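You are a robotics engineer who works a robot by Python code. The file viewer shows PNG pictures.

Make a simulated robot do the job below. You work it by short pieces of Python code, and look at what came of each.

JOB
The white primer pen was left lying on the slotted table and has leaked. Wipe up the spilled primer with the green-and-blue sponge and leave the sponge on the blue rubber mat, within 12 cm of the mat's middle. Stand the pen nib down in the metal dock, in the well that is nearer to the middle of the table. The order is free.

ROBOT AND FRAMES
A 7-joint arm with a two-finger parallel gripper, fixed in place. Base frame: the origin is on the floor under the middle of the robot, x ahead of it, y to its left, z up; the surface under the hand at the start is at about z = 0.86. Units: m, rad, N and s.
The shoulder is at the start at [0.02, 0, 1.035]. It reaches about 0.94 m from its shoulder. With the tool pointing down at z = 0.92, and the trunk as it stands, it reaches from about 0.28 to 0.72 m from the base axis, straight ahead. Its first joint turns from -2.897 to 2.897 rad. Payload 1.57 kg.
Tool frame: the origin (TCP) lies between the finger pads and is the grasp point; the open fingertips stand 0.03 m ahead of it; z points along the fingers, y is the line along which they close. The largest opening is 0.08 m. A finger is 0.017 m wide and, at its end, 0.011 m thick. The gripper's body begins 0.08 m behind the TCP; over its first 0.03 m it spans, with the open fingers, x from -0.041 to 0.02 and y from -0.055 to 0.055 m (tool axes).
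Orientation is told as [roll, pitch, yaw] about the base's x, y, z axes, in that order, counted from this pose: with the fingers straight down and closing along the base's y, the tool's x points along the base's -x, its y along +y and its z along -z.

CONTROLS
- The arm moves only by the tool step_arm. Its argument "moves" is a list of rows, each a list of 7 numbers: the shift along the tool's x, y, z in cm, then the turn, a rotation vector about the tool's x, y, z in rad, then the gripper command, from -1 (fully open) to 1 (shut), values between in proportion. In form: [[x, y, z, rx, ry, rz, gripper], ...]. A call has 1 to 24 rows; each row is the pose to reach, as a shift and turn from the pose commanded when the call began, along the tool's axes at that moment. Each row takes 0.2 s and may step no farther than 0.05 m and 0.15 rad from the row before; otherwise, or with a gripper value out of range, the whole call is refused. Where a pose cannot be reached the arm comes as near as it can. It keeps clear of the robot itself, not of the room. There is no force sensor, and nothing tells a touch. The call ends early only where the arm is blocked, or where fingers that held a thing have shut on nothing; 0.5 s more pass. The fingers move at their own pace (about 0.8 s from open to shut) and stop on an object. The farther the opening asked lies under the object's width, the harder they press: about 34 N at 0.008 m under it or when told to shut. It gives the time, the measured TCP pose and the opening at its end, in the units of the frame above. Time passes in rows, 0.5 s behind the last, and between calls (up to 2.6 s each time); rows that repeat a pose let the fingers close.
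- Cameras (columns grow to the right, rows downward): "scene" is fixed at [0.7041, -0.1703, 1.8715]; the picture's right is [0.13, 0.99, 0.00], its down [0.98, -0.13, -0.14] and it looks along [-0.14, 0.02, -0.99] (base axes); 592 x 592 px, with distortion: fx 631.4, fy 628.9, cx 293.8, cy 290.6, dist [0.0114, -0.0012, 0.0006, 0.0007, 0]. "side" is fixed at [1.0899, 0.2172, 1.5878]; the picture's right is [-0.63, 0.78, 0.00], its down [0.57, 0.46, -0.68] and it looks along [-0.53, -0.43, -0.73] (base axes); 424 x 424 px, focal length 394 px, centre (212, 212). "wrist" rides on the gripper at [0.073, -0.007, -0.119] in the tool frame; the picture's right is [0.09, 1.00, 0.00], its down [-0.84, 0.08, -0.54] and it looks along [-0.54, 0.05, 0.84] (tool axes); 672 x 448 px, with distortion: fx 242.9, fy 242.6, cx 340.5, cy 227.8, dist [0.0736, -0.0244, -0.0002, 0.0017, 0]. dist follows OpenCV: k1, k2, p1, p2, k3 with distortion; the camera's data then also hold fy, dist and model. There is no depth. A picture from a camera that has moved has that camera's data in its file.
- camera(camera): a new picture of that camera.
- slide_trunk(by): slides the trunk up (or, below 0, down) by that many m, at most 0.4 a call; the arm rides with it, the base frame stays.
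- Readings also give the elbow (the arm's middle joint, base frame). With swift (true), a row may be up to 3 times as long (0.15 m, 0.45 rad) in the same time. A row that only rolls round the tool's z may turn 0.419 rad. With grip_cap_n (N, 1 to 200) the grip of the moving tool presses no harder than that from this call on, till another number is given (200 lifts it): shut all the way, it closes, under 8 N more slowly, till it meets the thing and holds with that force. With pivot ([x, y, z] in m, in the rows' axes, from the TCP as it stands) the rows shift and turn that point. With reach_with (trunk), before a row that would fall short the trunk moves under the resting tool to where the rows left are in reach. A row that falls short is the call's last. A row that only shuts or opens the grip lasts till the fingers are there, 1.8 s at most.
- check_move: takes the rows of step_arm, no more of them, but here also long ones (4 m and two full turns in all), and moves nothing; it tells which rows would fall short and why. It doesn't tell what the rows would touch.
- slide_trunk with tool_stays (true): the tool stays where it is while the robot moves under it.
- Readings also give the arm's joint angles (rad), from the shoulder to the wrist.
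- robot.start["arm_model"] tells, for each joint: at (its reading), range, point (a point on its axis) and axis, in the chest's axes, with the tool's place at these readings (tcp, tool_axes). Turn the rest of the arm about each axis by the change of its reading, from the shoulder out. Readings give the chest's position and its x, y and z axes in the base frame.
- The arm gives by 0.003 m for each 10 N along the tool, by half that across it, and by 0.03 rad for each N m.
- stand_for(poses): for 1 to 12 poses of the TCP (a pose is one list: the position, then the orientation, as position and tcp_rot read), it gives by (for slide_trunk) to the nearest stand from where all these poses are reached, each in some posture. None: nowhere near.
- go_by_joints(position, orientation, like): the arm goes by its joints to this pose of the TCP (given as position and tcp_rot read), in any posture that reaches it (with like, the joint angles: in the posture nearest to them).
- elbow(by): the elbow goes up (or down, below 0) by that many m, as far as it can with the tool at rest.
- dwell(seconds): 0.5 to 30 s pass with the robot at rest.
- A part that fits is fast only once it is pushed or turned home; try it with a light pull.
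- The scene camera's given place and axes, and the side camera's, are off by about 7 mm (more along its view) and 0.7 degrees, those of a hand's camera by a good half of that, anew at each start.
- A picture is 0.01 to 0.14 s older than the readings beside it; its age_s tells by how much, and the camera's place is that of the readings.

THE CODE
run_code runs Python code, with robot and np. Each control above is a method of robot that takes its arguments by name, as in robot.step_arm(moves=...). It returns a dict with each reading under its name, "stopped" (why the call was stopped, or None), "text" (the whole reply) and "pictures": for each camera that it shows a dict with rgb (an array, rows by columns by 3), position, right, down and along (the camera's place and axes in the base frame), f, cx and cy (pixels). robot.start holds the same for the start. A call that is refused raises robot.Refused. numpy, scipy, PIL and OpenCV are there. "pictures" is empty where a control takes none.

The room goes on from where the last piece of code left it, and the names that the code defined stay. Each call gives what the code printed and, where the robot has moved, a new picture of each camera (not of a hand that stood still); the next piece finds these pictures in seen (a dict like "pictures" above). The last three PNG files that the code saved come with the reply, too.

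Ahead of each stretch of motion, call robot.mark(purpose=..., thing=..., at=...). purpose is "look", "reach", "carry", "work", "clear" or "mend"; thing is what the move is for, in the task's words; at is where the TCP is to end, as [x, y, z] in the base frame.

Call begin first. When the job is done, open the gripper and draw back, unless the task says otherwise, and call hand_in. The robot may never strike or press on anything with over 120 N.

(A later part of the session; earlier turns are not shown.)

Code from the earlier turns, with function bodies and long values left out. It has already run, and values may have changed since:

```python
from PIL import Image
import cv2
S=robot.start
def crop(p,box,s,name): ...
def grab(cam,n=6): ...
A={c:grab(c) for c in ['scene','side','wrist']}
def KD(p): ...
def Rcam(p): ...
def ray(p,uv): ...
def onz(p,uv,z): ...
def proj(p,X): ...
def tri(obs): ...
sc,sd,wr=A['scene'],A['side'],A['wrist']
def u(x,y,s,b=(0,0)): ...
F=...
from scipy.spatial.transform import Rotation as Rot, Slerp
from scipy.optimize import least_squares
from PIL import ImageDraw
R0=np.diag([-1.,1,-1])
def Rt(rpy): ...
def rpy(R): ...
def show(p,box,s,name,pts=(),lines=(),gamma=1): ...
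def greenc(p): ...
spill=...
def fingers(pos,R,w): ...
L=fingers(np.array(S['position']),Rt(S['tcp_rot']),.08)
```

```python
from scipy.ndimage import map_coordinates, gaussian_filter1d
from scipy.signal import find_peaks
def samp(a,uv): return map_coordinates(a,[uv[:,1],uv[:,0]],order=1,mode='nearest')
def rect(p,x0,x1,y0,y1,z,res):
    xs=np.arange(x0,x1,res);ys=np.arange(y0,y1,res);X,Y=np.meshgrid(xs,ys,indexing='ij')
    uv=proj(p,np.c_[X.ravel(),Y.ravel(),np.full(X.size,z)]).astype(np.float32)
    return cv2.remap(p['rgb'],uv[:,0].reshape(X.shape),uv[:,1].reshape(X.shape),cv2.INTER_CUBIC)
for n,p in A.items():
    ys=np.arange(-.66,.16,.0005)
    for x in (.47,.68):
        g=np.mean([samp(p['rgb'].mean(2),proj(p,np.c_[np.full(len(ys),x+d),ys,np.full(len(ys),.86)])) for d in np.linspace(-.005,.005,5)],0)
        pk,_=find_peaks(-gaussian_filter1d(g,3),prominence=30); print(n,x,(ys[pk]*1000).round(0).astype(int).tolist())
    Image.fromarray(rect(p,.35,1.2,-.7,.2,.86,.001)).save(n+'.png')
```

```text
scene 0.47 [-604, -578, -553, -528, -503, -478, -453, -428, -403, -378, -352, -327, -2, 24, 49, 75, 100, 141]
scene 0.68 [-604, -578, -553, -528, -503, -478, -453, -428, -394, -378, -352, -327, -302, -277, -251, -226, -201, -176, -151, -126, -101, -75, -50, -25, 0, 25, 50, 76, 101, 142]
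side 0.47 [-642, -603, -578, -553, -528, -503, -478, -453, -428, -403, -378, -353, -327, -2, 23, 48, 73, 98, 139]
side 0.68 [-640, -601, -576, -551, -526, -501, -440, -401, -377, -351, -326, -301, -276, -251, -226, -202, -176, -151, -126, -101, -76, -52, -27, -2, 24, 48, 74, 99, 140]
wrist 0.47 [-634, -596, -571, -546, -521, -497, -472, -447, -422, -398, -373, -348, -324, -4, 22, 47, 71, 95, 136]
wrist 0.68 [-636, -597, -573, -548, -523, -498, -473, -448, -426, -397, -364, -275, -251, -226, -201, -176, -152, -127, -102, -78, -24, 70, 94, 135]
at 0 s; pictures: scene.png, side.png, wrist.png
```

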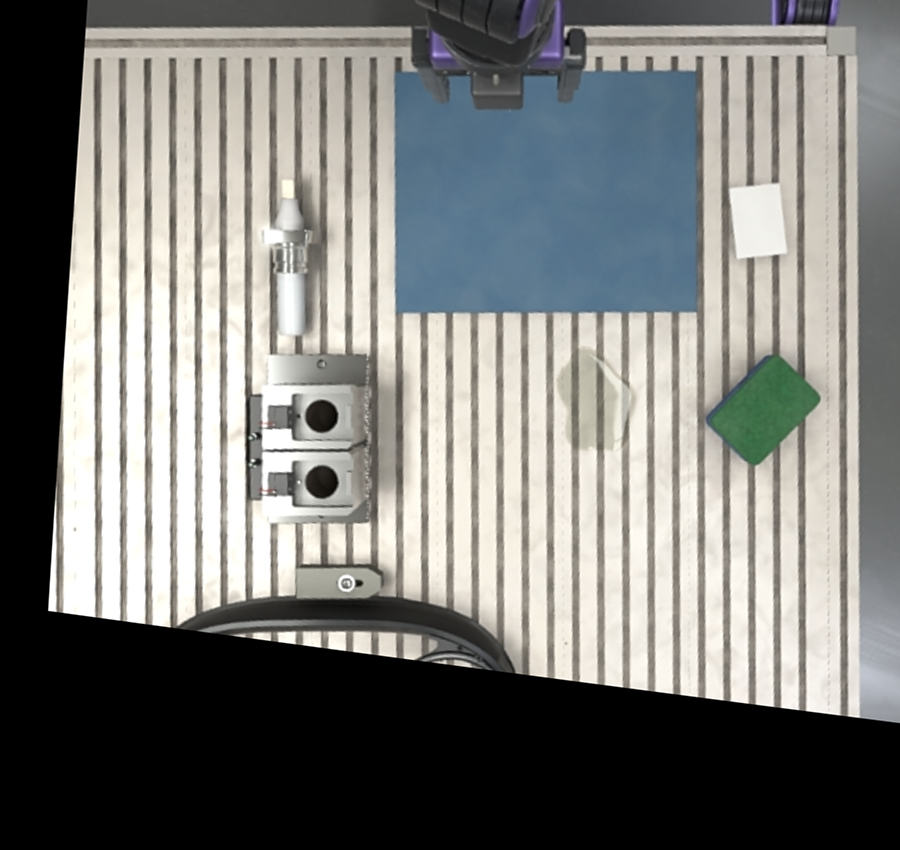

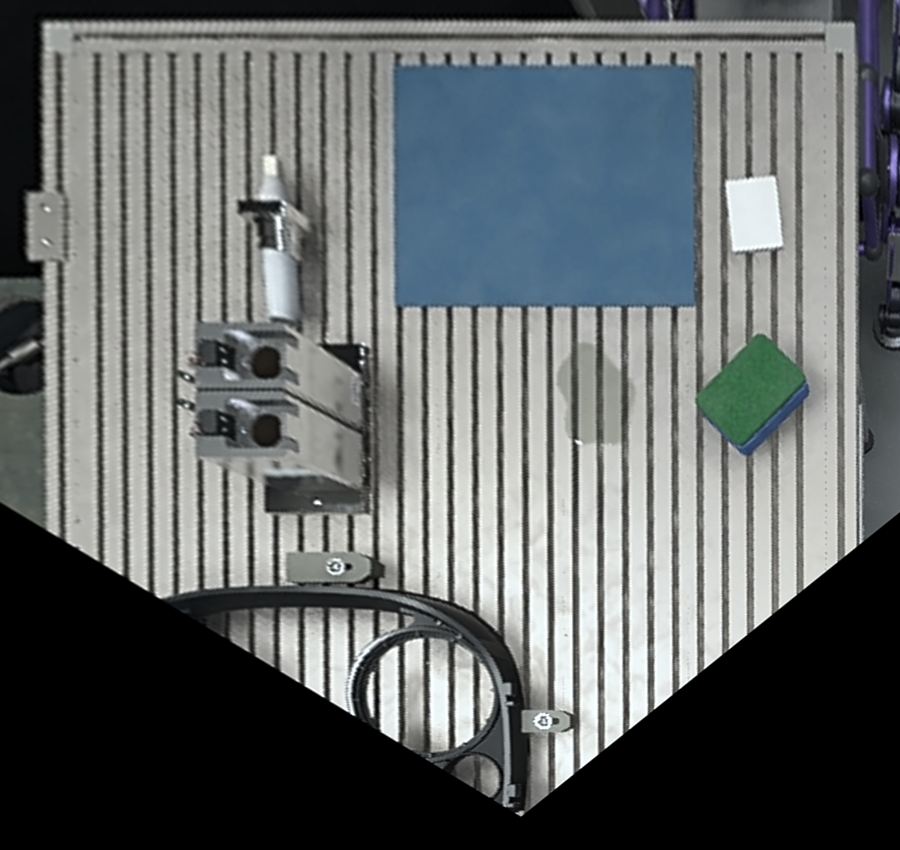

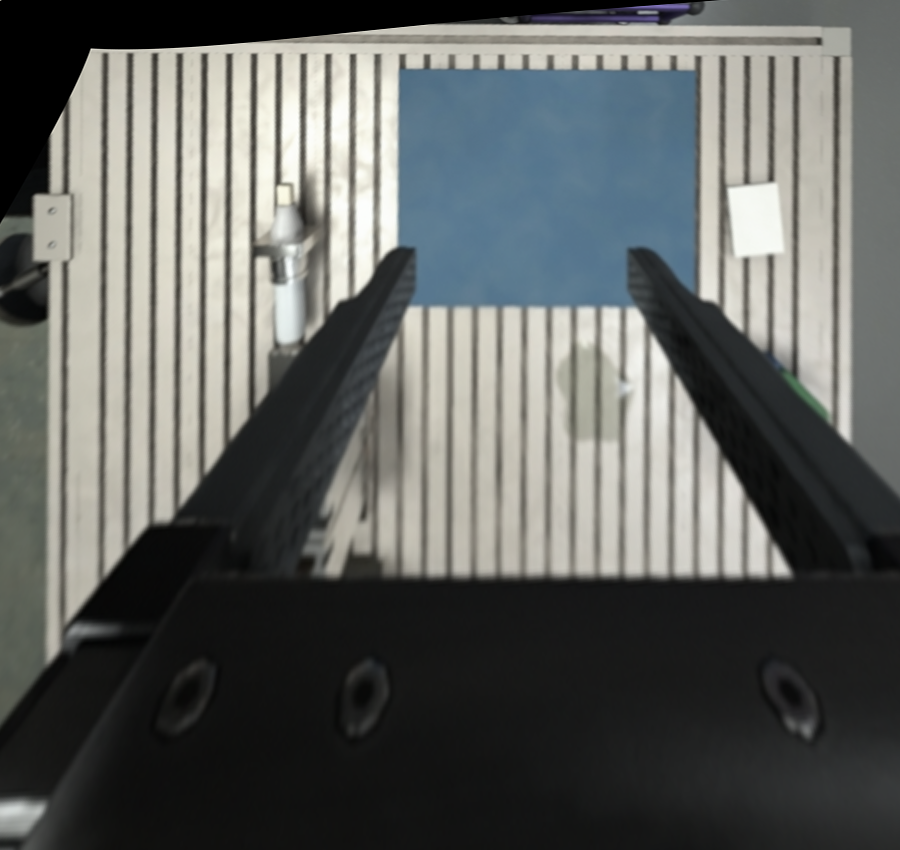

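```python
def adj(p,d):
    q=dict(p);R=Rcam(p);U,_,V=np.linalg.svd(R);R=U@V
    q['position']=np.array(p['position'])+R.T@d[:3]
    Rn=(R.T@Rot.from_rotvec(d[3:6]).as_matrix()).T
    q['right'],q['down'],q['along']=Rn;return q
def onzv(p,uv,z):
    K,D=KD(p)
    x=cv2.undistortPointsIter(np.array(uv,float).reshape(-1,1,2),K,D,None,None,(3,30,1e-9)).reshape(-1,2)
    d=np.c_[x,np.ones(len(x))]@Rcam(p);o=np.array(p['position']);return o+d*((z-o[2])/d[:,2])[:,None]
# table params: z,yaw,y0,pitch,mx0,mx1,my0,my1,mat thickness
CAL=dict(scene=np.zeros(6),side=np.zeros(6),wrist=np.zeros(6),tab=np.array([.862,0,-.251,.025,.42,.66,-.303,-.004,.001]))
def tab2w(X,t):
    c,s=np.cos(t[1]),np.sin(t[1]);X=np.array(X,float).copy();x=X[:,0]-.6;y=X[:,1]+.25
    X[:,0]=.6+c*x-s*y;X[:,1]=-.25+s*x+c*y;return X
def w2tab(X,t):
    t=t.copy();t[1]*=-1;return tab2w(X,t)
def inpic(p,X,uv):
    h,w=p['rgb'].shape[:2];Xc=(X-p['position'])@Rcam(p).T
    return (Xc[:,2]>.02).all() and (np.hypot(Xc[:,0],Xc[:,1])/Xc[:,2]<1.5).all() and (uv>3).all() and (uv[:,0]<w-4).all() and (uv[:,1]<h-4).all()
def extract(p,cam,d=None):
    q=adj(p,CAL[cam]);t=CAL['tab'];a=p['rgb'].astype(float);g=a.mean(2);bl=a[...,2]-a[...,0];out=[]
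    s=np.linspace(-.0125,.0125,51)
    for k in range(-14,15):
        for x in np.arange(.43,1.0,.03):
            X=tab2w(np.c_[np.full(51,x),t[2]+k*t[3]+s,np.full(51,t[0])],t);uv=proj(q,X)
            if not inpic(q,X,uv):continue
            tg=proj(q,X[25]+[.001,0,0])[0]-uv[25];tg/=np.linalg.norm(tg);e=uv[-1]-uv[0];ppm=abs(e[0]*tg[1]-e[1]*tg[0])/.025
            if ppm<200:continue
            v=samp(g,uv);i=gaussian_filter1d(v,4).argmin()
            if abs(i-25)>11 or abs(samp(bl,uv)).max()>30:continue
            l,r=v[:i].max(),v[i:].max()
            if min(l,r)<135 or abs(l-r)>22 or min(l,r)-v[i]<45:continue
            th=(min(l,r)*.6+v[i]*.4);j=i
            while j>0 and v[j]<th:j-=1
            m=i
            while m<50 and v[m]<th:m+=1
            e0=j+(v[j]-th)/(v[j]-v[j+1]);e1=m-(v[m]-th)/(v[m]-v[m-1])
            if not 7<e1-e0<22:continue
            c=(e0+e1)/2;out.append((0,k,np.interp(c,range(51),uv[:,0]),np.interp(c,range(51),uv[:,1]),ppm))
    for e in range(4):
        for f in np.linspace(.05,.95,30):
            sg=1 if e%2 else -1
            if e<2:X=np.c_[t[4+e]+sg*s,np.full(51,t[6]+f*(t[7]-t[6])),np.full(51,t[0]+t[8])];dd=[0,.001,0]
            else:X=np.c_[np.full(51,t[4]+f*(t[5]-t[4])),t[4+e]+sg*s,np.full(51,t[0]+t[8])];dd=[.001,0,0]
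            X=tab2w(X,t);uv=proj(q,X)
            if not inpic(q,X,uv):continue
            v=samp(bl,uv);gg=samp(g,uv)
            if v[:6].min()<30 or v[-6:].max()>12 or gg[-6:].min()<120:continue
            tg=proj(q,X[25]+dd)[0]-uv[25];tg/=np.linalg.norm(tg);ee=uv[-1]-uv[0];ppm=abs(ee[0]*tg[1]-ee[1]*tg[0])/.025
            if e<2: v=-gg
            th=(v[:6].mean()+v[-6:].mean())/2;j=np.argmax(v<th);c=j-(th-v[j])/(v[j-1]-v[j])
            out.append((1,e,np.interp(c,range(51),uv[:,0]),np.interp(c,range(51),uv[:,1]),ppm))
    return np.array(out)
VIEWS=[dict(cam=c,p=A[c]) for c in ('scene','side','wrist')]
KN=[] # (cam, picture, world point, pixel, sigma)
p0=np.array(S['position']);Rs=Rt(S['tcp_rot'])
tp=lambda x,y,z=.03:p0+Rs@np.array([x,y,z])
KN+=[('scene',sc,tp(-.0085,-.04),u(324,586,8,(185,160)),.7),('scene',sc,tp(-.0085,.04),u(846,516,8,(185,160)),.7)]
KN+=[('side',sd,tp(-.0085,-.04),u(231,756,8,(190,20)),.6),('side',sd,tp(-.0085,.04),u(478,866,8,(190,20)),.6)]
KN+=[('wrist',wr,tp(.0085,-.04),u(314,118,4,(200,150)),1),('wrist',wr,tp(.0085,.04),u(801,160,4,(200,150)),1),('wrist',wr,tp(-.0085,-.04),u(319,205,4,(200,150)),1.5),('wrist',wr,tp(-.0085,.04),u(781,248,4,(200,150)),1.5)]
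def bundle():
    for V in VIEWS: V['o']=extract(V['p'],V['cam'])
    W=[V for V in VIEWS if V['cam']=='wrist']
    def unpack(x): return dict(scene=x[:6],side=x[6:12],wrist=x[12:18],tab=x[18:27])
    def res(x,det=False):
        C=unpack(x);t=C['tab'];r=[];iw=0;D=[]
        for V in VIEWS:
            q=adj(V['p'],C[V['cam']])
            if V['cam']=='wrist':
                d=x[27+6*iw:33+6*iw];iw+=1;q=adj(q,d);r.append(d/np.array([.0004]*3+[.0015]*3))
            V['q']=q;o=V['o'];k=o[:,1].astype(int)
            X=w2tab(onzv(q,o[:,2:4],t[0]+o[:,0]*t[8]),t)
            e=np.where(o[:,0]==0,X[:,1]-t[2]-k*t[3],np.where(k<2,X[:,0],X[:,1])-t[4+np.clip(k,0,3)])*o[:,4]
            D.append((len(e),round(float(np.median(abs(e))),2)))
            e=e/.5; r.append(np.sign(e)*np.sqrt(np.log1p(e*e))*.5)
        E=[]
        for c,p,X,uv,sg in KN:
            e=proj(adj(p,C[c]),X)[0]-uv;E.append(e.round(1).tolist());r.append(e/sg)
        pr=np.array([.005,.005,.009,.009,.009,.009])
        r+=[C['scene']/pr,C['side']/pr,C['wrist']/pr/.6,[(t[8]-.001)/.001,(t[3]-.025)/.0002]]
        if det:print(D,E)
        return np.concatenate(r)
    x=np.r_[CAL['scene'],CAL['side'],CAL['wrist'],CAL['tab'],np.zeros(6*len(W))]
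    s=least_squares(res,x,x_scale=.001,max_nfev=40);CAL.update(unpack(s.x));res(s.x,True)
    sig=np.sqrt(np.diag(np.linalg.inv(s.jac.T@s.jac)))
    for k,v in CAL.items():print(k,v.round(5))
    print('sig tab',sig[18:27].round(4))
np.set_printoptions(suppress=True,linewidth=150)
bundle();bundle()
qs,qd,qw=[V['q'] for V in VIEWS]
for k,v in F.items():
    ob=[(p,x) for p,x in zip((qs,qd,qw),v) if x];X,r=tri(ob);print(k,X.round(4),r)
for z in (.885,.89,.895):
  for p in (qs,qd):
    X=onzv(p,greenc(p),z)[:,:2]; r=cv2.minAreaRect((X*1000).astype(np.float32)); print(z,np.round(r[0],1),np.round(r[1],1),round(r[2],1))
```

```text
[(452, 0.07), (433, 0.05), (317, 0.06)] [[0.3, 0.0], [-0.0, -0.0], [-0.0, -0.4], [-0.1, -0.4], [1.0, -0.2], [-0.6, -0.2], [0.9, 1.3], [-1.1, -0.1]]
scene [ 0.0058   0.00015  0.01056  0.00243 -0.0016   0.00579]
side [ 0.0001  -0.00188  0.00085 -0.0057   0.00252  0.00438]
wrist [ 0.00163  0.00412 -0.00076  0.00074  0.00482 -0.00094]
tab [ 0.85986 -0.00236 -0.24622  0.02487  0.4204   0.65951 -0.29891 -0.00086  0.00197]
sig tab [0.0018 0.0034 0.0007 0.0001 0.0008 0.0009 0.0009 0.001  0.0006]
[(451, 0.06), (436, 0.05), (353, 0.06)] [[0.3, 0.0], [-0.0, 0.0], [-0.0, -0.4], [-0.1, -0.4], [0.9, -0.2], [-0.6, -0.2], [0.8, 1.3], [-1.1, -0.1]]
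scene [ 0.00581  0.0001   0.01061  0.00239 -0.00161  0.00565]
side [-0.00016 -0.0017   0.00068 -0.00553  0.00282  0.00419]
wrist [ 0.00166  0.00413 -0.0007   0.00085  0.00475 -0.00112]
tab [ 0.85977 -0.00221 -0.24622  0.02487  0.42041  0.65951 -0.29894 -0.00084  0.00196]
sig tab [0.0017 0.0034 0.0007 0.0001 0.0007 0.0009 0.0008 0.001  0.0006]
mat_nr [ 0.4207 -0.2971  0.8625] [0.0003, 0.0015, 0.0014]
mat_nl [ 0.4217 -0.0013  0.8602] [0.0008, 0.0008, 0.0004]
mat_fl [ 0.6598 -0.0027  0.8647] [0.0005, 0.0005]
mat_fr [ 0.6583 -0.2974  0.859 ] [0.001, 0.001]
pap1 [0.5371 0.0315 0.8637] [0.0007, 0.0017, 0.0021]
pap2 [0.5327 0.0786 0.8664] [0.0012, 0.0014, 0.0014]
pap3 [0.6018 0.0861 0.8663] [0.0008, 0.0005, 0.0004]
pap4 [0.6074 0.0381 0.8658] [0.0001, 0.0004, 0.0005]
tabL [0.377  0.1583 0.8585] [0.0006, 0.001, 0.0006]
nib [ 0.5307 -0.3985  0.8874] [0.0004, 0.0002, 0.0005]
butt [ 0.681  -0.396   0.8795] [0.0021, 0.0027, 0.0019]
well1 [ 0.7556 -0.356   0.9423] [0.0, 0.0]
well2 [ 0.8152 -0.356   0.9426] [0.0003, 0.0003]
0.885 [756.   60.8] [64.3 94.5] 45.1
0.885 [752.   58.1] [64.4 93.8] 45.3
0.89 [755.7  59.6] [63.9 94. ] 45.1
0.89 [754.4  59.2] [63.9 93.1] 45.3
0.895 [755.4  58.5] [63.6 93.5] 45.1
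0.895 [756.8  60.3] [63.5 92.4] 45.3
at 0 s; pictures: none, as the robot has not moved
```

```python
AM=S['arm_model'];QLO,QHI=np.array(AM['range']).T
def fk(q,cz=1.035,allp=False):
    R=np.eye(3);t=np.zeros(3);P=[]
    for i in range(7):
        a=np.array(AM['axis'][i]);a/=np.linalg.norm(a);p=np.array(AM['point'][i]);P.append(R@p+t+[0,0,cz])
        Ri=Rot.from_rotvec(a*(q[i]-AM['at'][i])).as_matrix();t=t+R@(p-Ri@p);R=R@Ri
    if allp:return np.array(P)
    return R@np.array(AM['tcp'])+t+[0,0,cz],R@np.array(AM['tool_axes']).T
def ik(p,R,q0,cz=1.035):
    def f(q):
        a,B=fk(q,cz);return np.r_[a-p,.2*Rot.from_matrix(B@R.T).as_rotvec(),.002*(q-q0)]
    s=least_squares(f,np.clip(q0,QLO+1e-3,QHI-1e-3),bounds=(QLO,QHI));return s.x,np.linalg.norm(s.fun[:6])
def wd(p,R,cz=1.035): return np.linalg.norm(np.array(p)-.225*R[:,2]-[.02,0,cz])
ST=dict(p=np.array([.505,-.185,1.1385]),R=Rt([0,0,0]),g=-1.,last=S)
from scipy.interpolate import CubicSpline,PchipInterpolator
def plan(wps,v=.04,w=.12,ease=True,n=None):
    # smooth path through the waypoints (p,R,grip)
    P=np.array([ST['p']]+[a[0] for a in wps],float);Rr=Rot.from_matrix([ST['R']]+[a[1] for a in wps]);G=[ST['g']]+[a[2] for a in wps]
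    d=np.maximum(np.maximum(np.linalg.norm(np.diff(P,axis=0),axis=1)/v,(Rr[:-1].inv()*Rr[1:]).magnitude()/w),1e-3)
    s=np.r_[0,np.cumsum(d)];fp=PchipInterpolator(s,P);fr=Slerp(s,Rr)
    N=n or int(np.ceil(s[-1]*1.1))+(2 if ease else 0)
    while True:
        k=np.ones(N)
        if ease and N>=4:k[[0,-1]]=.35;k[[1,-2]]=.75
        t=np.minimum(np.cumsum(k)/k.sum()*s[-1],s[-1]);pp=fp(t);rr=fr(t)
        dp=np.linalg.norm(np.diff(np.r_[P[:1],pp],axis=0),axis=1).max();al=fr(np.r_[0,t]);dr=(al[:-1].inv()*al[1:]).magnitude().max()
        if dp<.0495 and dr<.148:break
        N+=1
    return [(pp[i],rr[i].as_matrix(),float(np.interp(t[i],s,G))) for i in range(N)]
def rows(path): return [[*map(float,100*ST['R'].T@(p-ST['p'])),*map(float,Rot.from_matrix(ST['R'].T@R).as_rotvec()),float(g)] for p,R,g in path]
def run(path,**kw):
    for i in range(0,len(path),24):
        ch=path[i:i+24];r=robot.step_arm(moves=rows(ch),**kw)
        ST.update(p=np.array(ch[-1][0]),R=ch[-1][1],g=ch[-1][2],last=r)
        if r['stopped']:print('STOPPED',r['stopped']);break
    print(r['text']);print('cmd',ST['p'].round(4),rpy(ST['R']).round(3),'err',(np.array(r['position'])-ST['p']).round(4));return r
def chk(path):
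    n=len(path);idx=sorted(set(np.linspace(0,n-1,min(n,24)).round().astype(int)));print(n,robot.check_move(moves=rows([path[i] for i in idx]))['text'])
D=np.deg2rad
spill=onzv(qs,proj(sc,spill),.861);print(spill.min(0),spill.max(0))
q0=np.array(S['joint angles'])
for a in (20,25,30,35):
    for p,yaw in (([.75,.065,.90],-45),([.80,-.12,.90],0),([.78,-.17,.9],0)):
        R=Rt([0,-D(a),D(yaw)]);q,e=ik(np.array(p),R,q0);print(a,p,round(wd(p,R),3),q.round(2),round(e,4),robot.stand_for(poses=[[*p,0,-D(a),D(yaw)]])['text'])
```

```text
[ 0.69270022 -0.14019868  0.861     ] [ 0.79645657 -0.06276465  0.861     ]
20 [0.75, 0.065, 0.9] 0.69 [-0.31  1.13 -0.4   0.72  0.08  1.12  0.93] 0.0001 by: None
20 [0.8, -0.12, 0.9] 0.717 [ 0.16  1.36 -0.1   0.22  0.16  1.21 -0.19] 0.0025 by: None
20 [0.78, -0.17, 0.9] 0.708 [ 0.22  1.24 -0.09  0.46  0.18  1.11 -0.29] 0.0001 by: None
25 [0.75, 0.065, 0.9] 0.679 [-0.38  1.1  -0.47  0.83  0.06  1.01  0.96] 0.0 by: None
25 [0.8, -0.12, 0.9] 0.699 [ 0.15  1.17 -0.09  0.61  0.19  0.93 -0.24] 0.0001 by: None
25 [0.78, -0.17, 0.9] 0.69 [ 0.22  1.12 -0.07  0.72  0.22  0.89 -0.34] 0.0 by: None
30 [0.75, 0.065, 0.9] 0.669 [-0.45  1.09 -0.55  0.91  0.04  0.92  1.01] 0.0001 by: 0.0
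30 [0.8, -0.12, 0.9] 0.681 [ 0.15  1.08 -0.07  0.81  0.22  0.74 -0.29] 0.0 by: None
30 [0.78, -0.17, 0.9] 0.672 [ 0.24  1.04 -0.04  0.89  0.25  0.71 -0.4 ] 0.0 by: 0.0
35 [0.75, 0.065, 0.9] 0.659 [-0.52  1.09 -0.64  0.99  0.04  0.83  1.05] 0.0001 by: 0.0
35 [0.8, -0.12, 0.9] 0.664 [ 0.16  1.03 -0.04  0.95  0.25  0.57 -0.34] 0.0 by: 0.0
35 [0.78, -0.17, 0.9] 0.655 [ 0.27  0.99  0.01  1.02  0.27  0.55 -0.46] 0.0 by: 0.0
at 0 s; pictures: scene, wrist, side
```

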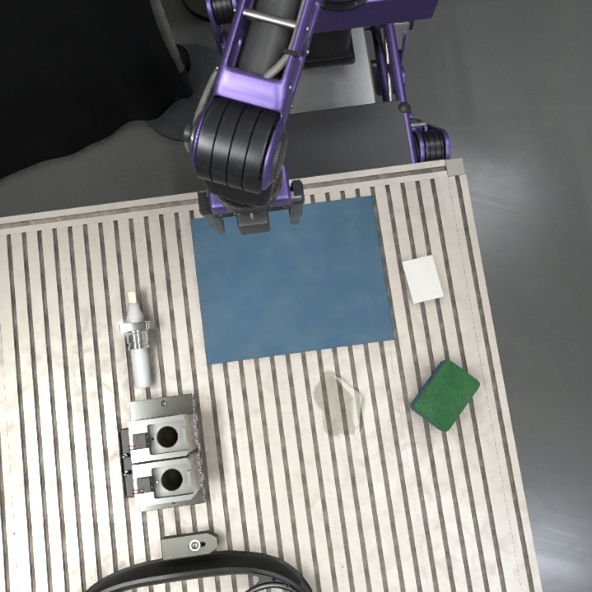

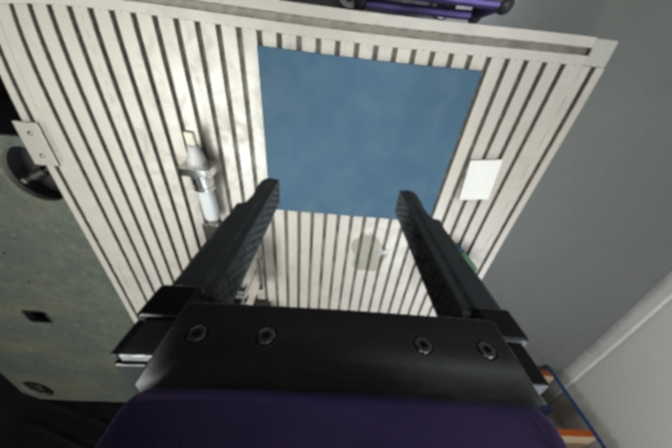

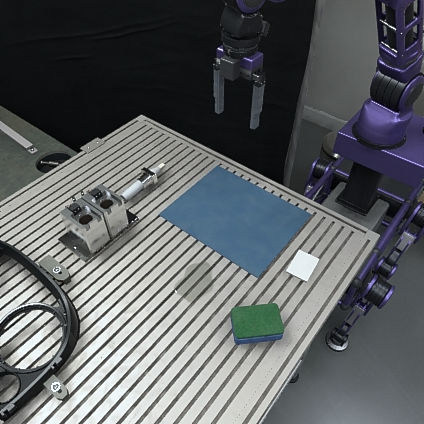

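```python
TA=D(32);SPC=np.array([.7555,.0594]);ys=D(-44.8)
Rsp=Rt([0,-TA,ys]);dsp=np.array([np.cos(ys),np.sin(ys)])
Gsp=np.r_[SPC-.010*dsp,.8985]
pre=Gsp-.055*Rsp[:,2]+[0,0,.005]
path=plan([(pre+[-.05,-.01,.07],Rt([0,-TA*.85,ys*.85]),-1),(pre,Rsp,-1)])
chk(path+[(Gsp,Rsp,-1)])
robot.mark(purpose='reach',thing='green-and-blue sponge',at=Gsp.tolist())
r=run(path)
```

```text
15 every row is in reach
t: 3.3
position: [0.7285, 0.0863, 0.9503]
tcp_rot: [-0.002, -0.561, -0.782]
gripper_width: 0.08
joint angles: [-0.438, 0.932, -0.353, 1.016, -0.246, 0.944, 1.162]
elbow: [0.3039, 0.1201, 1.2212]
joints allow a turn about the tool's z of: [2.269, -4.538]
trunk travel left (down, up): [-0.05, 0.065]
chest position: [0.0002, -0.0002, 1.035]
chest axes: [[1.0, 0.0, 0.0001], [0.0, 1.0, 0.0], [-0.0001, 0.0, 1.0]]
cmd [0.7277 0.087  0.9501] [ 0.    -0.559 -0.782] err [ 0.0008 -0.0007  0.0002]
at 3 s; pictures: scene, wrist, side
```

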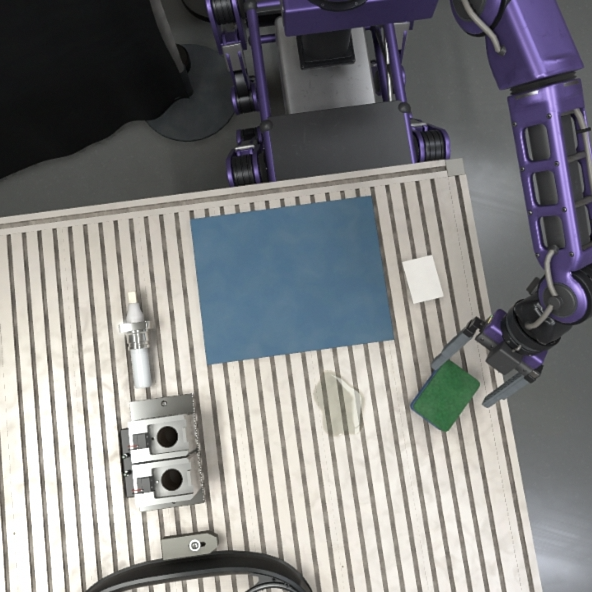

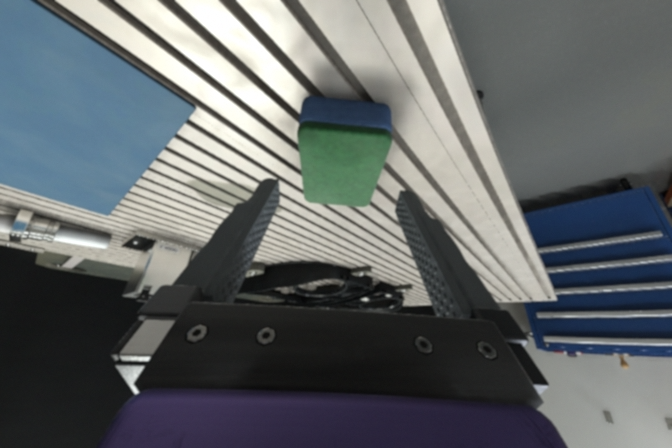

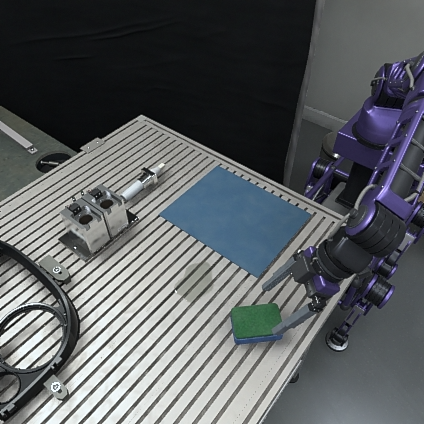

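```python
B={c:grab(c) for c in ['scene','side','wrist']};rB=r
VIEWS.append(dict(cam='wrist',p=B['wrist']));bundle();bundle()
qw2=VIEWS[-1]['q'];qs,qd=VIEWS[0]['q'],VIEWS[1]['q']
print('far corner',onz(qw2,(557,299.5),CAL['tab'][0]), onz(qw2,(500,302),CAL['tab'][0]))
for z in (.888,.89,.892):
  for p in (qs,qd,qw2):
    X=onzv(p,greenc(p),z)[:,:2]; rr=cv2.minAreaRect((X*1000).astype(np.float32)); print(z,np.round(rr[0],1),np.round(rr[1],1),round(rr[2],1))
L=fingers(np.array(r['position']),Rt(r['tcp_rot']),.08)
show(adj(B['scene'],CAL['scene']),(400,300,560,440),6,'a.png',lines=L,gamma=.7)
show(adj(B['side'],CAL['side']),(220,240,350,355),8,'b.png',lines=L,gamma=.7)
show(qw2,(0,180,200,320),6,'c.png')
```

```text
[(451, 0.07), (436, 0.05), (353, 0.06), (126, 0.06)] [[0.5, -0.0], [-0.2, -0.2], [0.1, -0.3], [-0.1, -0.4], [1.5, -0.0], [-0.8, -0.4], [1.4, 1.3], [-1.2, -0.4]]
scene [ 0.00564  0.00046  0.00602  0.00193 -0.00132  0.00815]
side [-0.00178 -0.001   -0.00397 -0.00582  0.00393  0.00612]
wrist [ 0.00187  0.00432 -0.00177  0.00083  0.00258  0.00089]
tab [ 0.85846 -0.00476 -0.24686  0.02501  0.42002  0.66054 -0.29983 -0.0001   0.00215]
sig tab [0.0009 0.0022 0.0006 0.     0.0007 0.0005 0.0007 0.0006 0.0004]
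[(456, 0.07), (435, 0.05), (354, 0.06), (134, 0.06)] [[0.5, -0.1], [-0.2, -0.2], [0.1, -0.3], [-0.1, -0.4], [1.5, -0.0], [-0.8, -0.4], [1.4, 1.3], [-1.2, -0.4]]
scene [ 0.0056   0.00056  0.00588  0.002   -0.00125  0.00813]
side [-0.00172 -0.00119 -0.0042  -0.00609  0.00382  0.00618]
wrist [ 0.00187  0.00432 -0.00182  0.00083  0.00264  0.00083]
tab [ 0.85846 -0.00476 -0.24684  0.02502  0.41997  0.6606  -0.29987 -0.00001  0.00198]
sig tab [0.0009 0.0022 0.0006 0.     0.0007 0.0005 0.0006 0.0005 0.0003]
far corner [1.6277174  0.15620605 0.85846042] [1.6358144  0.01388497 0.85846042]
0.888 [758.1  60.6] [64.4 94.6] 45.0
0.888 [756.1  59.8] [64.4 93.7] 45.1
0.888 [759.5  58.7] [65.  97.3] 45.1
0.89 [758.   60.2] [64.2 94.4] 45.0
0.89 [757.1  60.2] [64.2 93.5] 45.1
0.89 [757.6  60.5] [64.  95.8] 45.1
0.892 [757.9  59.7] [64.1 94.2] 45.0
0.892 [758.   60.7] [64.  93.2] 45.1
0.892 [755.6  62.3] [63.  94.3] 45.1
at 3 s; pictures: a.png, b.png, c.png
```

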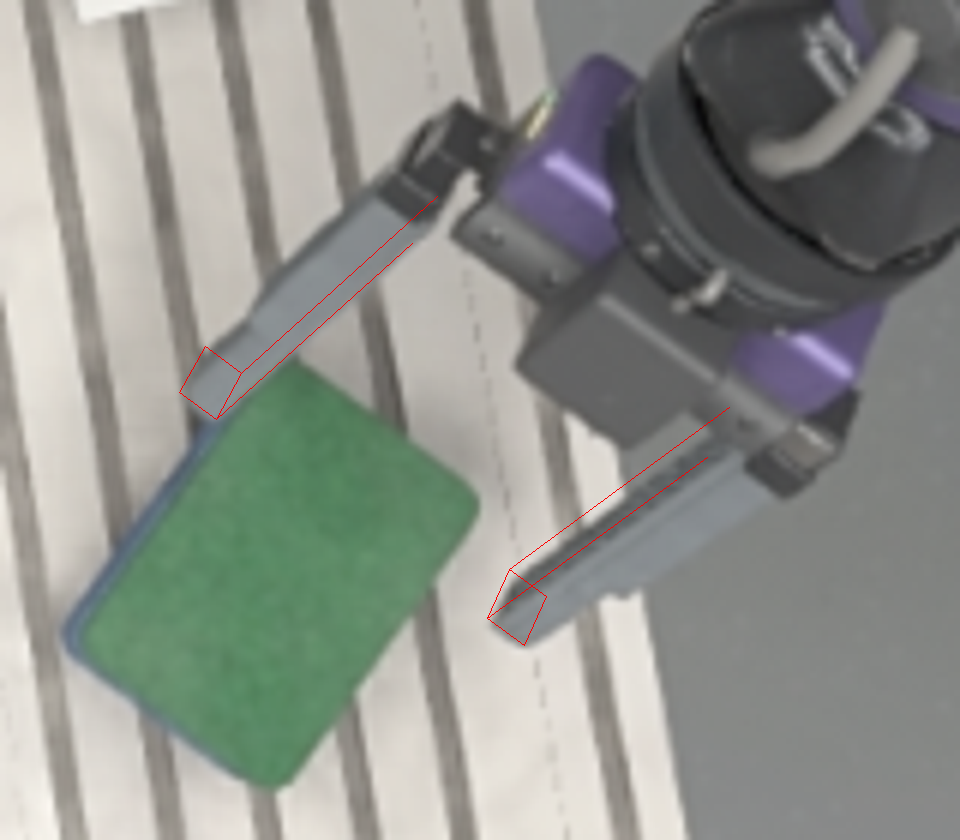

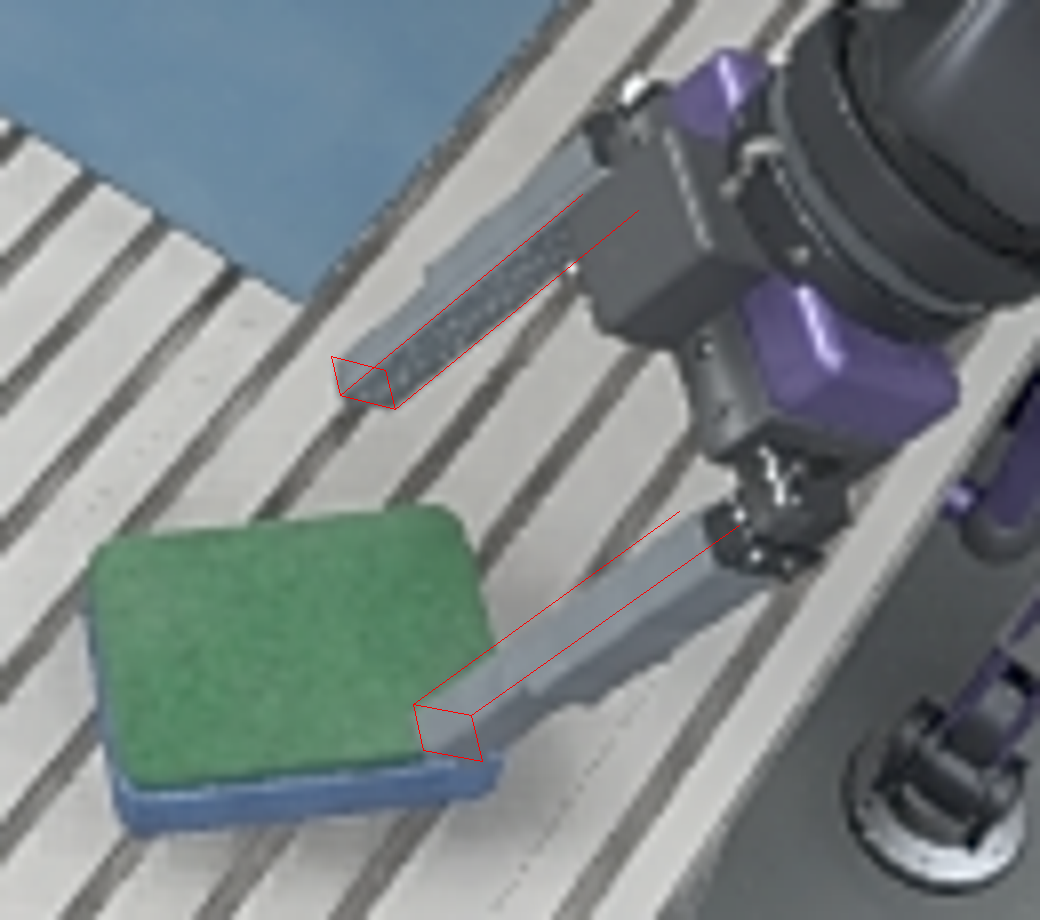

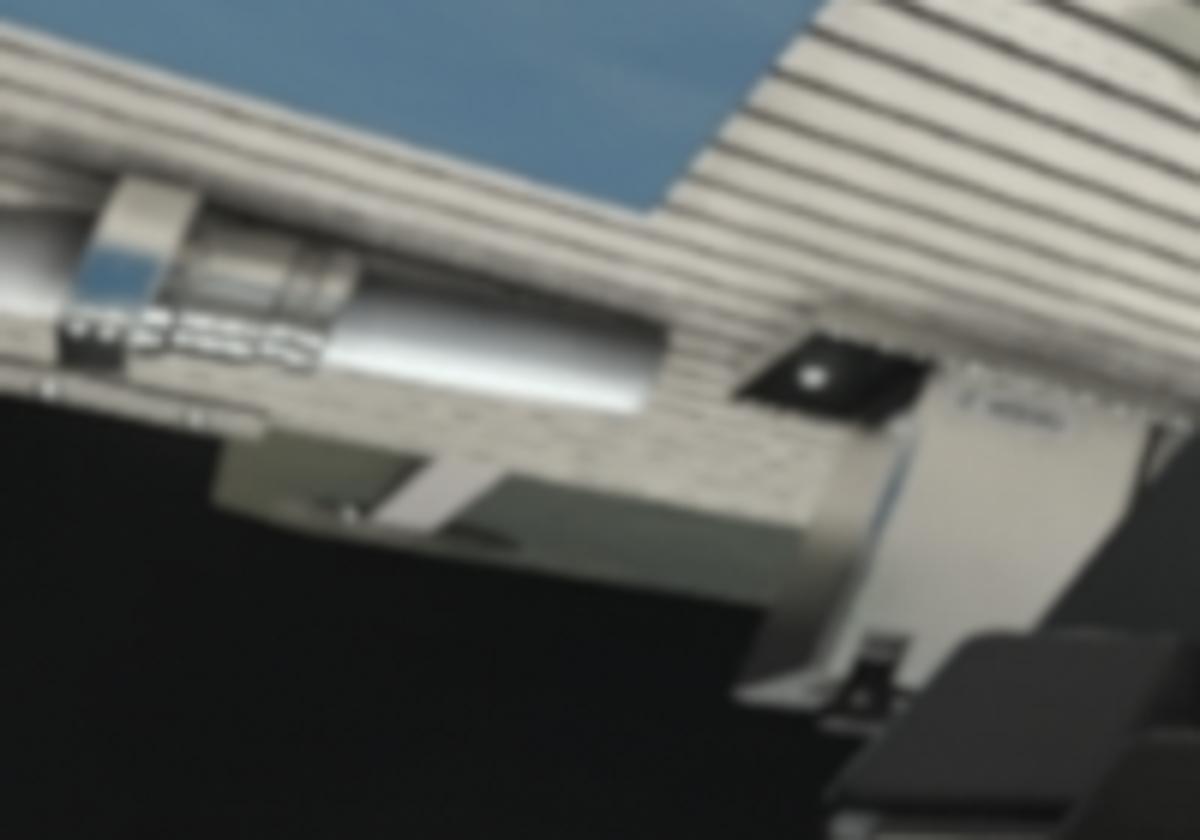

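```python
SPC=np.array([.7576,.0604]);ys=D(-44.9);Rsp=Rt([0,-TA,ys])
Gsp=np.r_[SPC-.011*dsp,.897]
path=plan([(Gsp,Rsp,-1)],v=.025)+[(Gsp,Rsp,-.3)]
r=run(path)
```

```text
t: 5.1
position: [0.7496, 0.0674, 0.8973]
tcp_rot: [-0.002, -0.561, -0.78]
gripper_width: 0.0534
joint angles: [-0.384, 1.047, -0.344, 0.948, -0.234, 0.885, 1.155]
elbow: [0.3304, 0.1119, 1.1851]
joints allow a turn about the tool's z of: [2.094, -4.363]
trunk travel left (down, up): [-0.05, 0.065]
chest position: [0.0002, -0.0002, 1.035]
chest axes: [[1.0, 0.0, 0.0], [0.0, 1.0, 0.0], [0.0, 0.0, 1.0]]
cmd [0.7498 0.0682 0.897 ] [ 0.    -0.559 -0.784] err [-0.0002 -0.0008  0.0003]
at 5 s; pictures: scene, wrist, side
```

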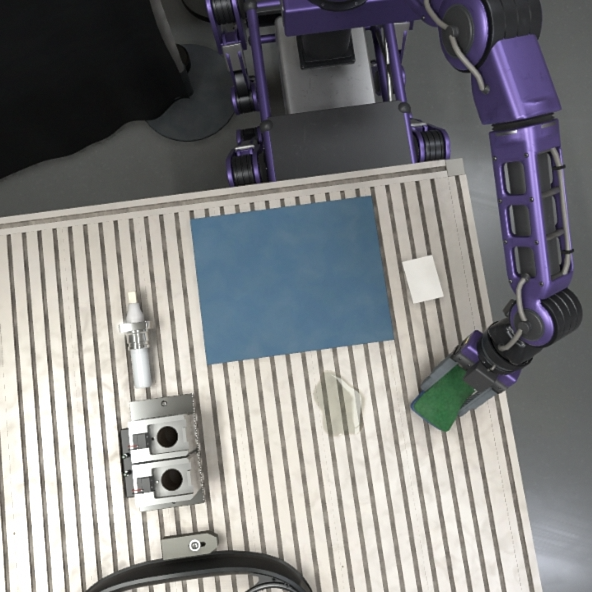

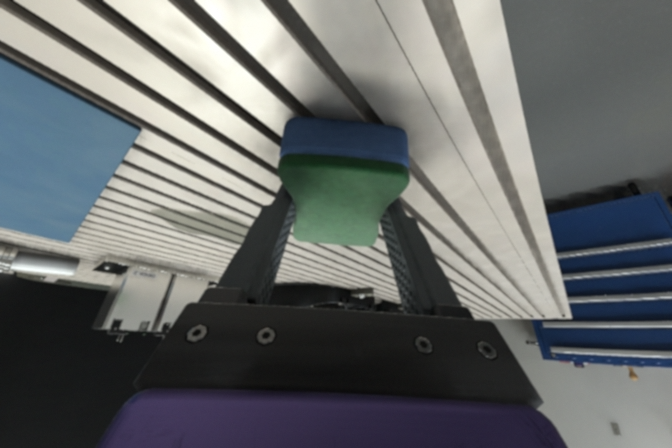

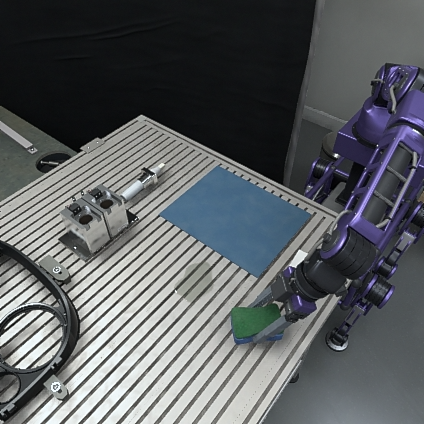

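```python
C={c:grab(c) for c in ['scene','side','wrist']}
VIEWS.append(dict(cam='wrist',p=C['wrist']))
Rw=Rt([0,-TA,0]);gs=-.15;ZW=.894
w0=np.array([.759,-.02,ZW])
path=plan([(Gsp+[0,-.004,.014],Rt([0,-TA,ys*.95]),gs),(np.array([.755,.025,.925]),Rt([0,-TA,ys*.5]),gs),(w0+[0,.003,.016],Rw,gs),(w0,Rw,gs)],v=.025)
chk(path+[(np.array([.759,-.17,ZW]),Rw,gs),(np.array([.712,-.17,ZW]),Rw,gs)])
robot.mark(purpose='carry',thing='green-and-blue sponge',at=w0.tolist())
r=run(path)
crop(r['pictures']['side'],(165,230,300,355),7,'b.png') if r['pictures'] else None
```

```text
13 every row is in reach
t: 7.8
position: [0.759, -0.0202, 0.8956]
tcp_rot: [-0.001, -0.566, 0.004]
gripper_width: 0.0473
joint angles: [0.127, 0.888, 0.166, 1.232, -0.211, 0.469, 0.098]
elbow: [0.3192, -0.0304, 1.2345]
joints allow a turn about the tool's z of: [3.665, -3.665]
trunk travel left (down, up): [-0.05, 0.065]
chest position: [-0.0, -0.0002, 1.035]
chest axes: [[1.0, 0.0, 0.0002], [0.0, 1.0, 0.0], [-0.0002, 0.0, 1.0]]
cmd [ 0.759 -0.02   0.894] [ 0.    -0.559  0.   ] err [ 0.     -0.0002  0.0016]
at 8 s; pictures: scene, wrist, side
```

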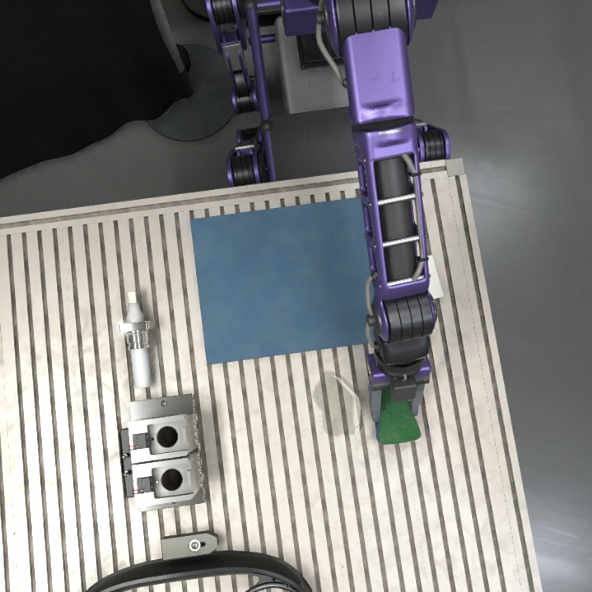

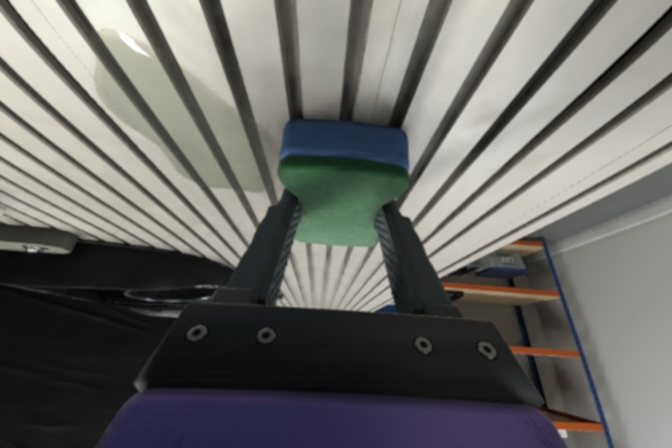

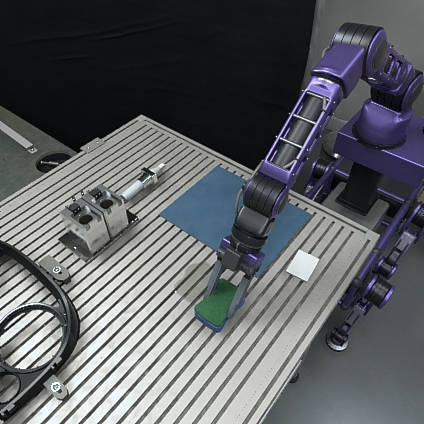

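```python
E={c:grab(c,3) for c in ['scene','side','wrist']}
wp=[[.759,-.09],[.757,-.155],[.735,-.175],[.714,-.155],[.712,-.09],[.712,-.025]]
path=plan([(np.r_[w,ZW],Rw,gs) for w in wp],n=24)
robot.mark(purpose='work',thing='spilled primer',at=[.712,-.025,ZW])
r=run(path)
```

```text
t: 13.0
position: [0.7103, -0.0264, 0.8947]
tcp_rot: [-0.005, -0.564, 0.003]
gripper_width: 0.047
joint angles: [0.134, 0.763, 0.133, 1.473, -0.173, 0.351, 0.079]
elbow: [0.2932, -0.0342, 1.2692]
joints allow a turn about the tool's z of: [3.84, -3.665]
trunk travel left (down, up): [-0.05, 0.065]
chest position: [-0.0, -0.0002, 1.035]
chest axes: [[1.0, 0.0, 0.0002], [0.0, 1.0, 0.0], [-0.0002, 0.0, 1.0]]
cmd [ 0.712 -0.025  0.894] [ 0.    -0.559  0.   ] err [-0.0017 -0.0014  0.0007]
at 13 s; pictures: scene, wrist, side
```

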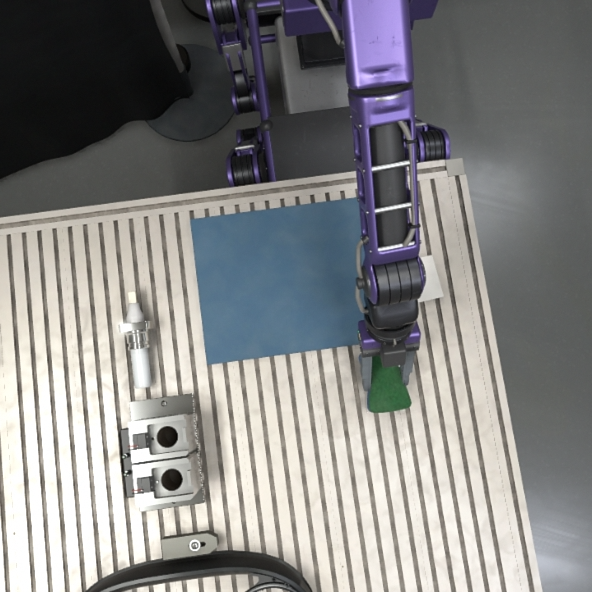

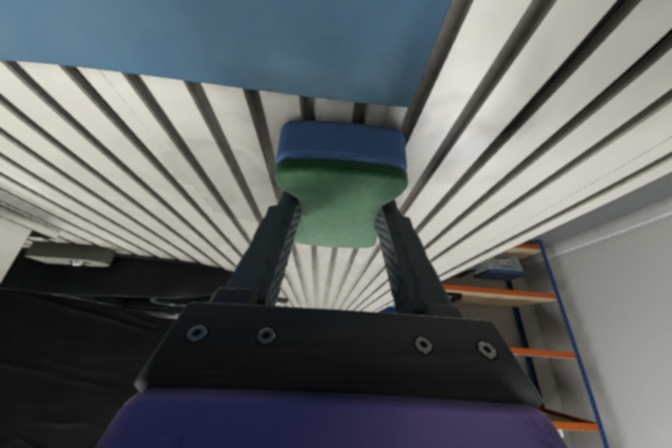

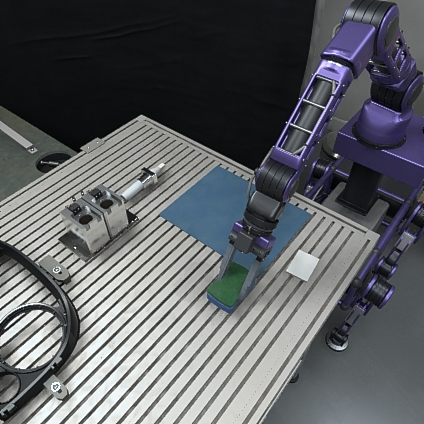

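```python
G={c:grab(c,8) for c in ['scene','side','wrist']}
def enh(a,lo,hi):return np.clip((a.astype(float)-lo)/(hi-lo)*255,0,255).astype(np.uint8)
def pair(a,b,box,s,name,lo,hi):
    x0,y0,x1,y1=box;im=np.hstack([enh(a[y0:y1,x0:x1],lo,hi),enh(b[y0:y1,x0:x1],lo,hi)]);Image.fromarray(cv2.resize(im,None,fx=s,fy=s,interpolation=cv2.INTER_CUBIC)).save(name)
pair(A['scene']['rgb'],G['scene']['rgb'],(260,340,400,470),5,'a.png',170,255)
pair(A['side']['rgb'],G['side']['rgb'],(140,225,250,335),6,'b.png',120,235)
crop(enh(G['wrist']['rgb'],110,235),(0,50,320,280),4,'c.png')
```

```text
at 13 s; pictures: a.png, b.png, c.png
```

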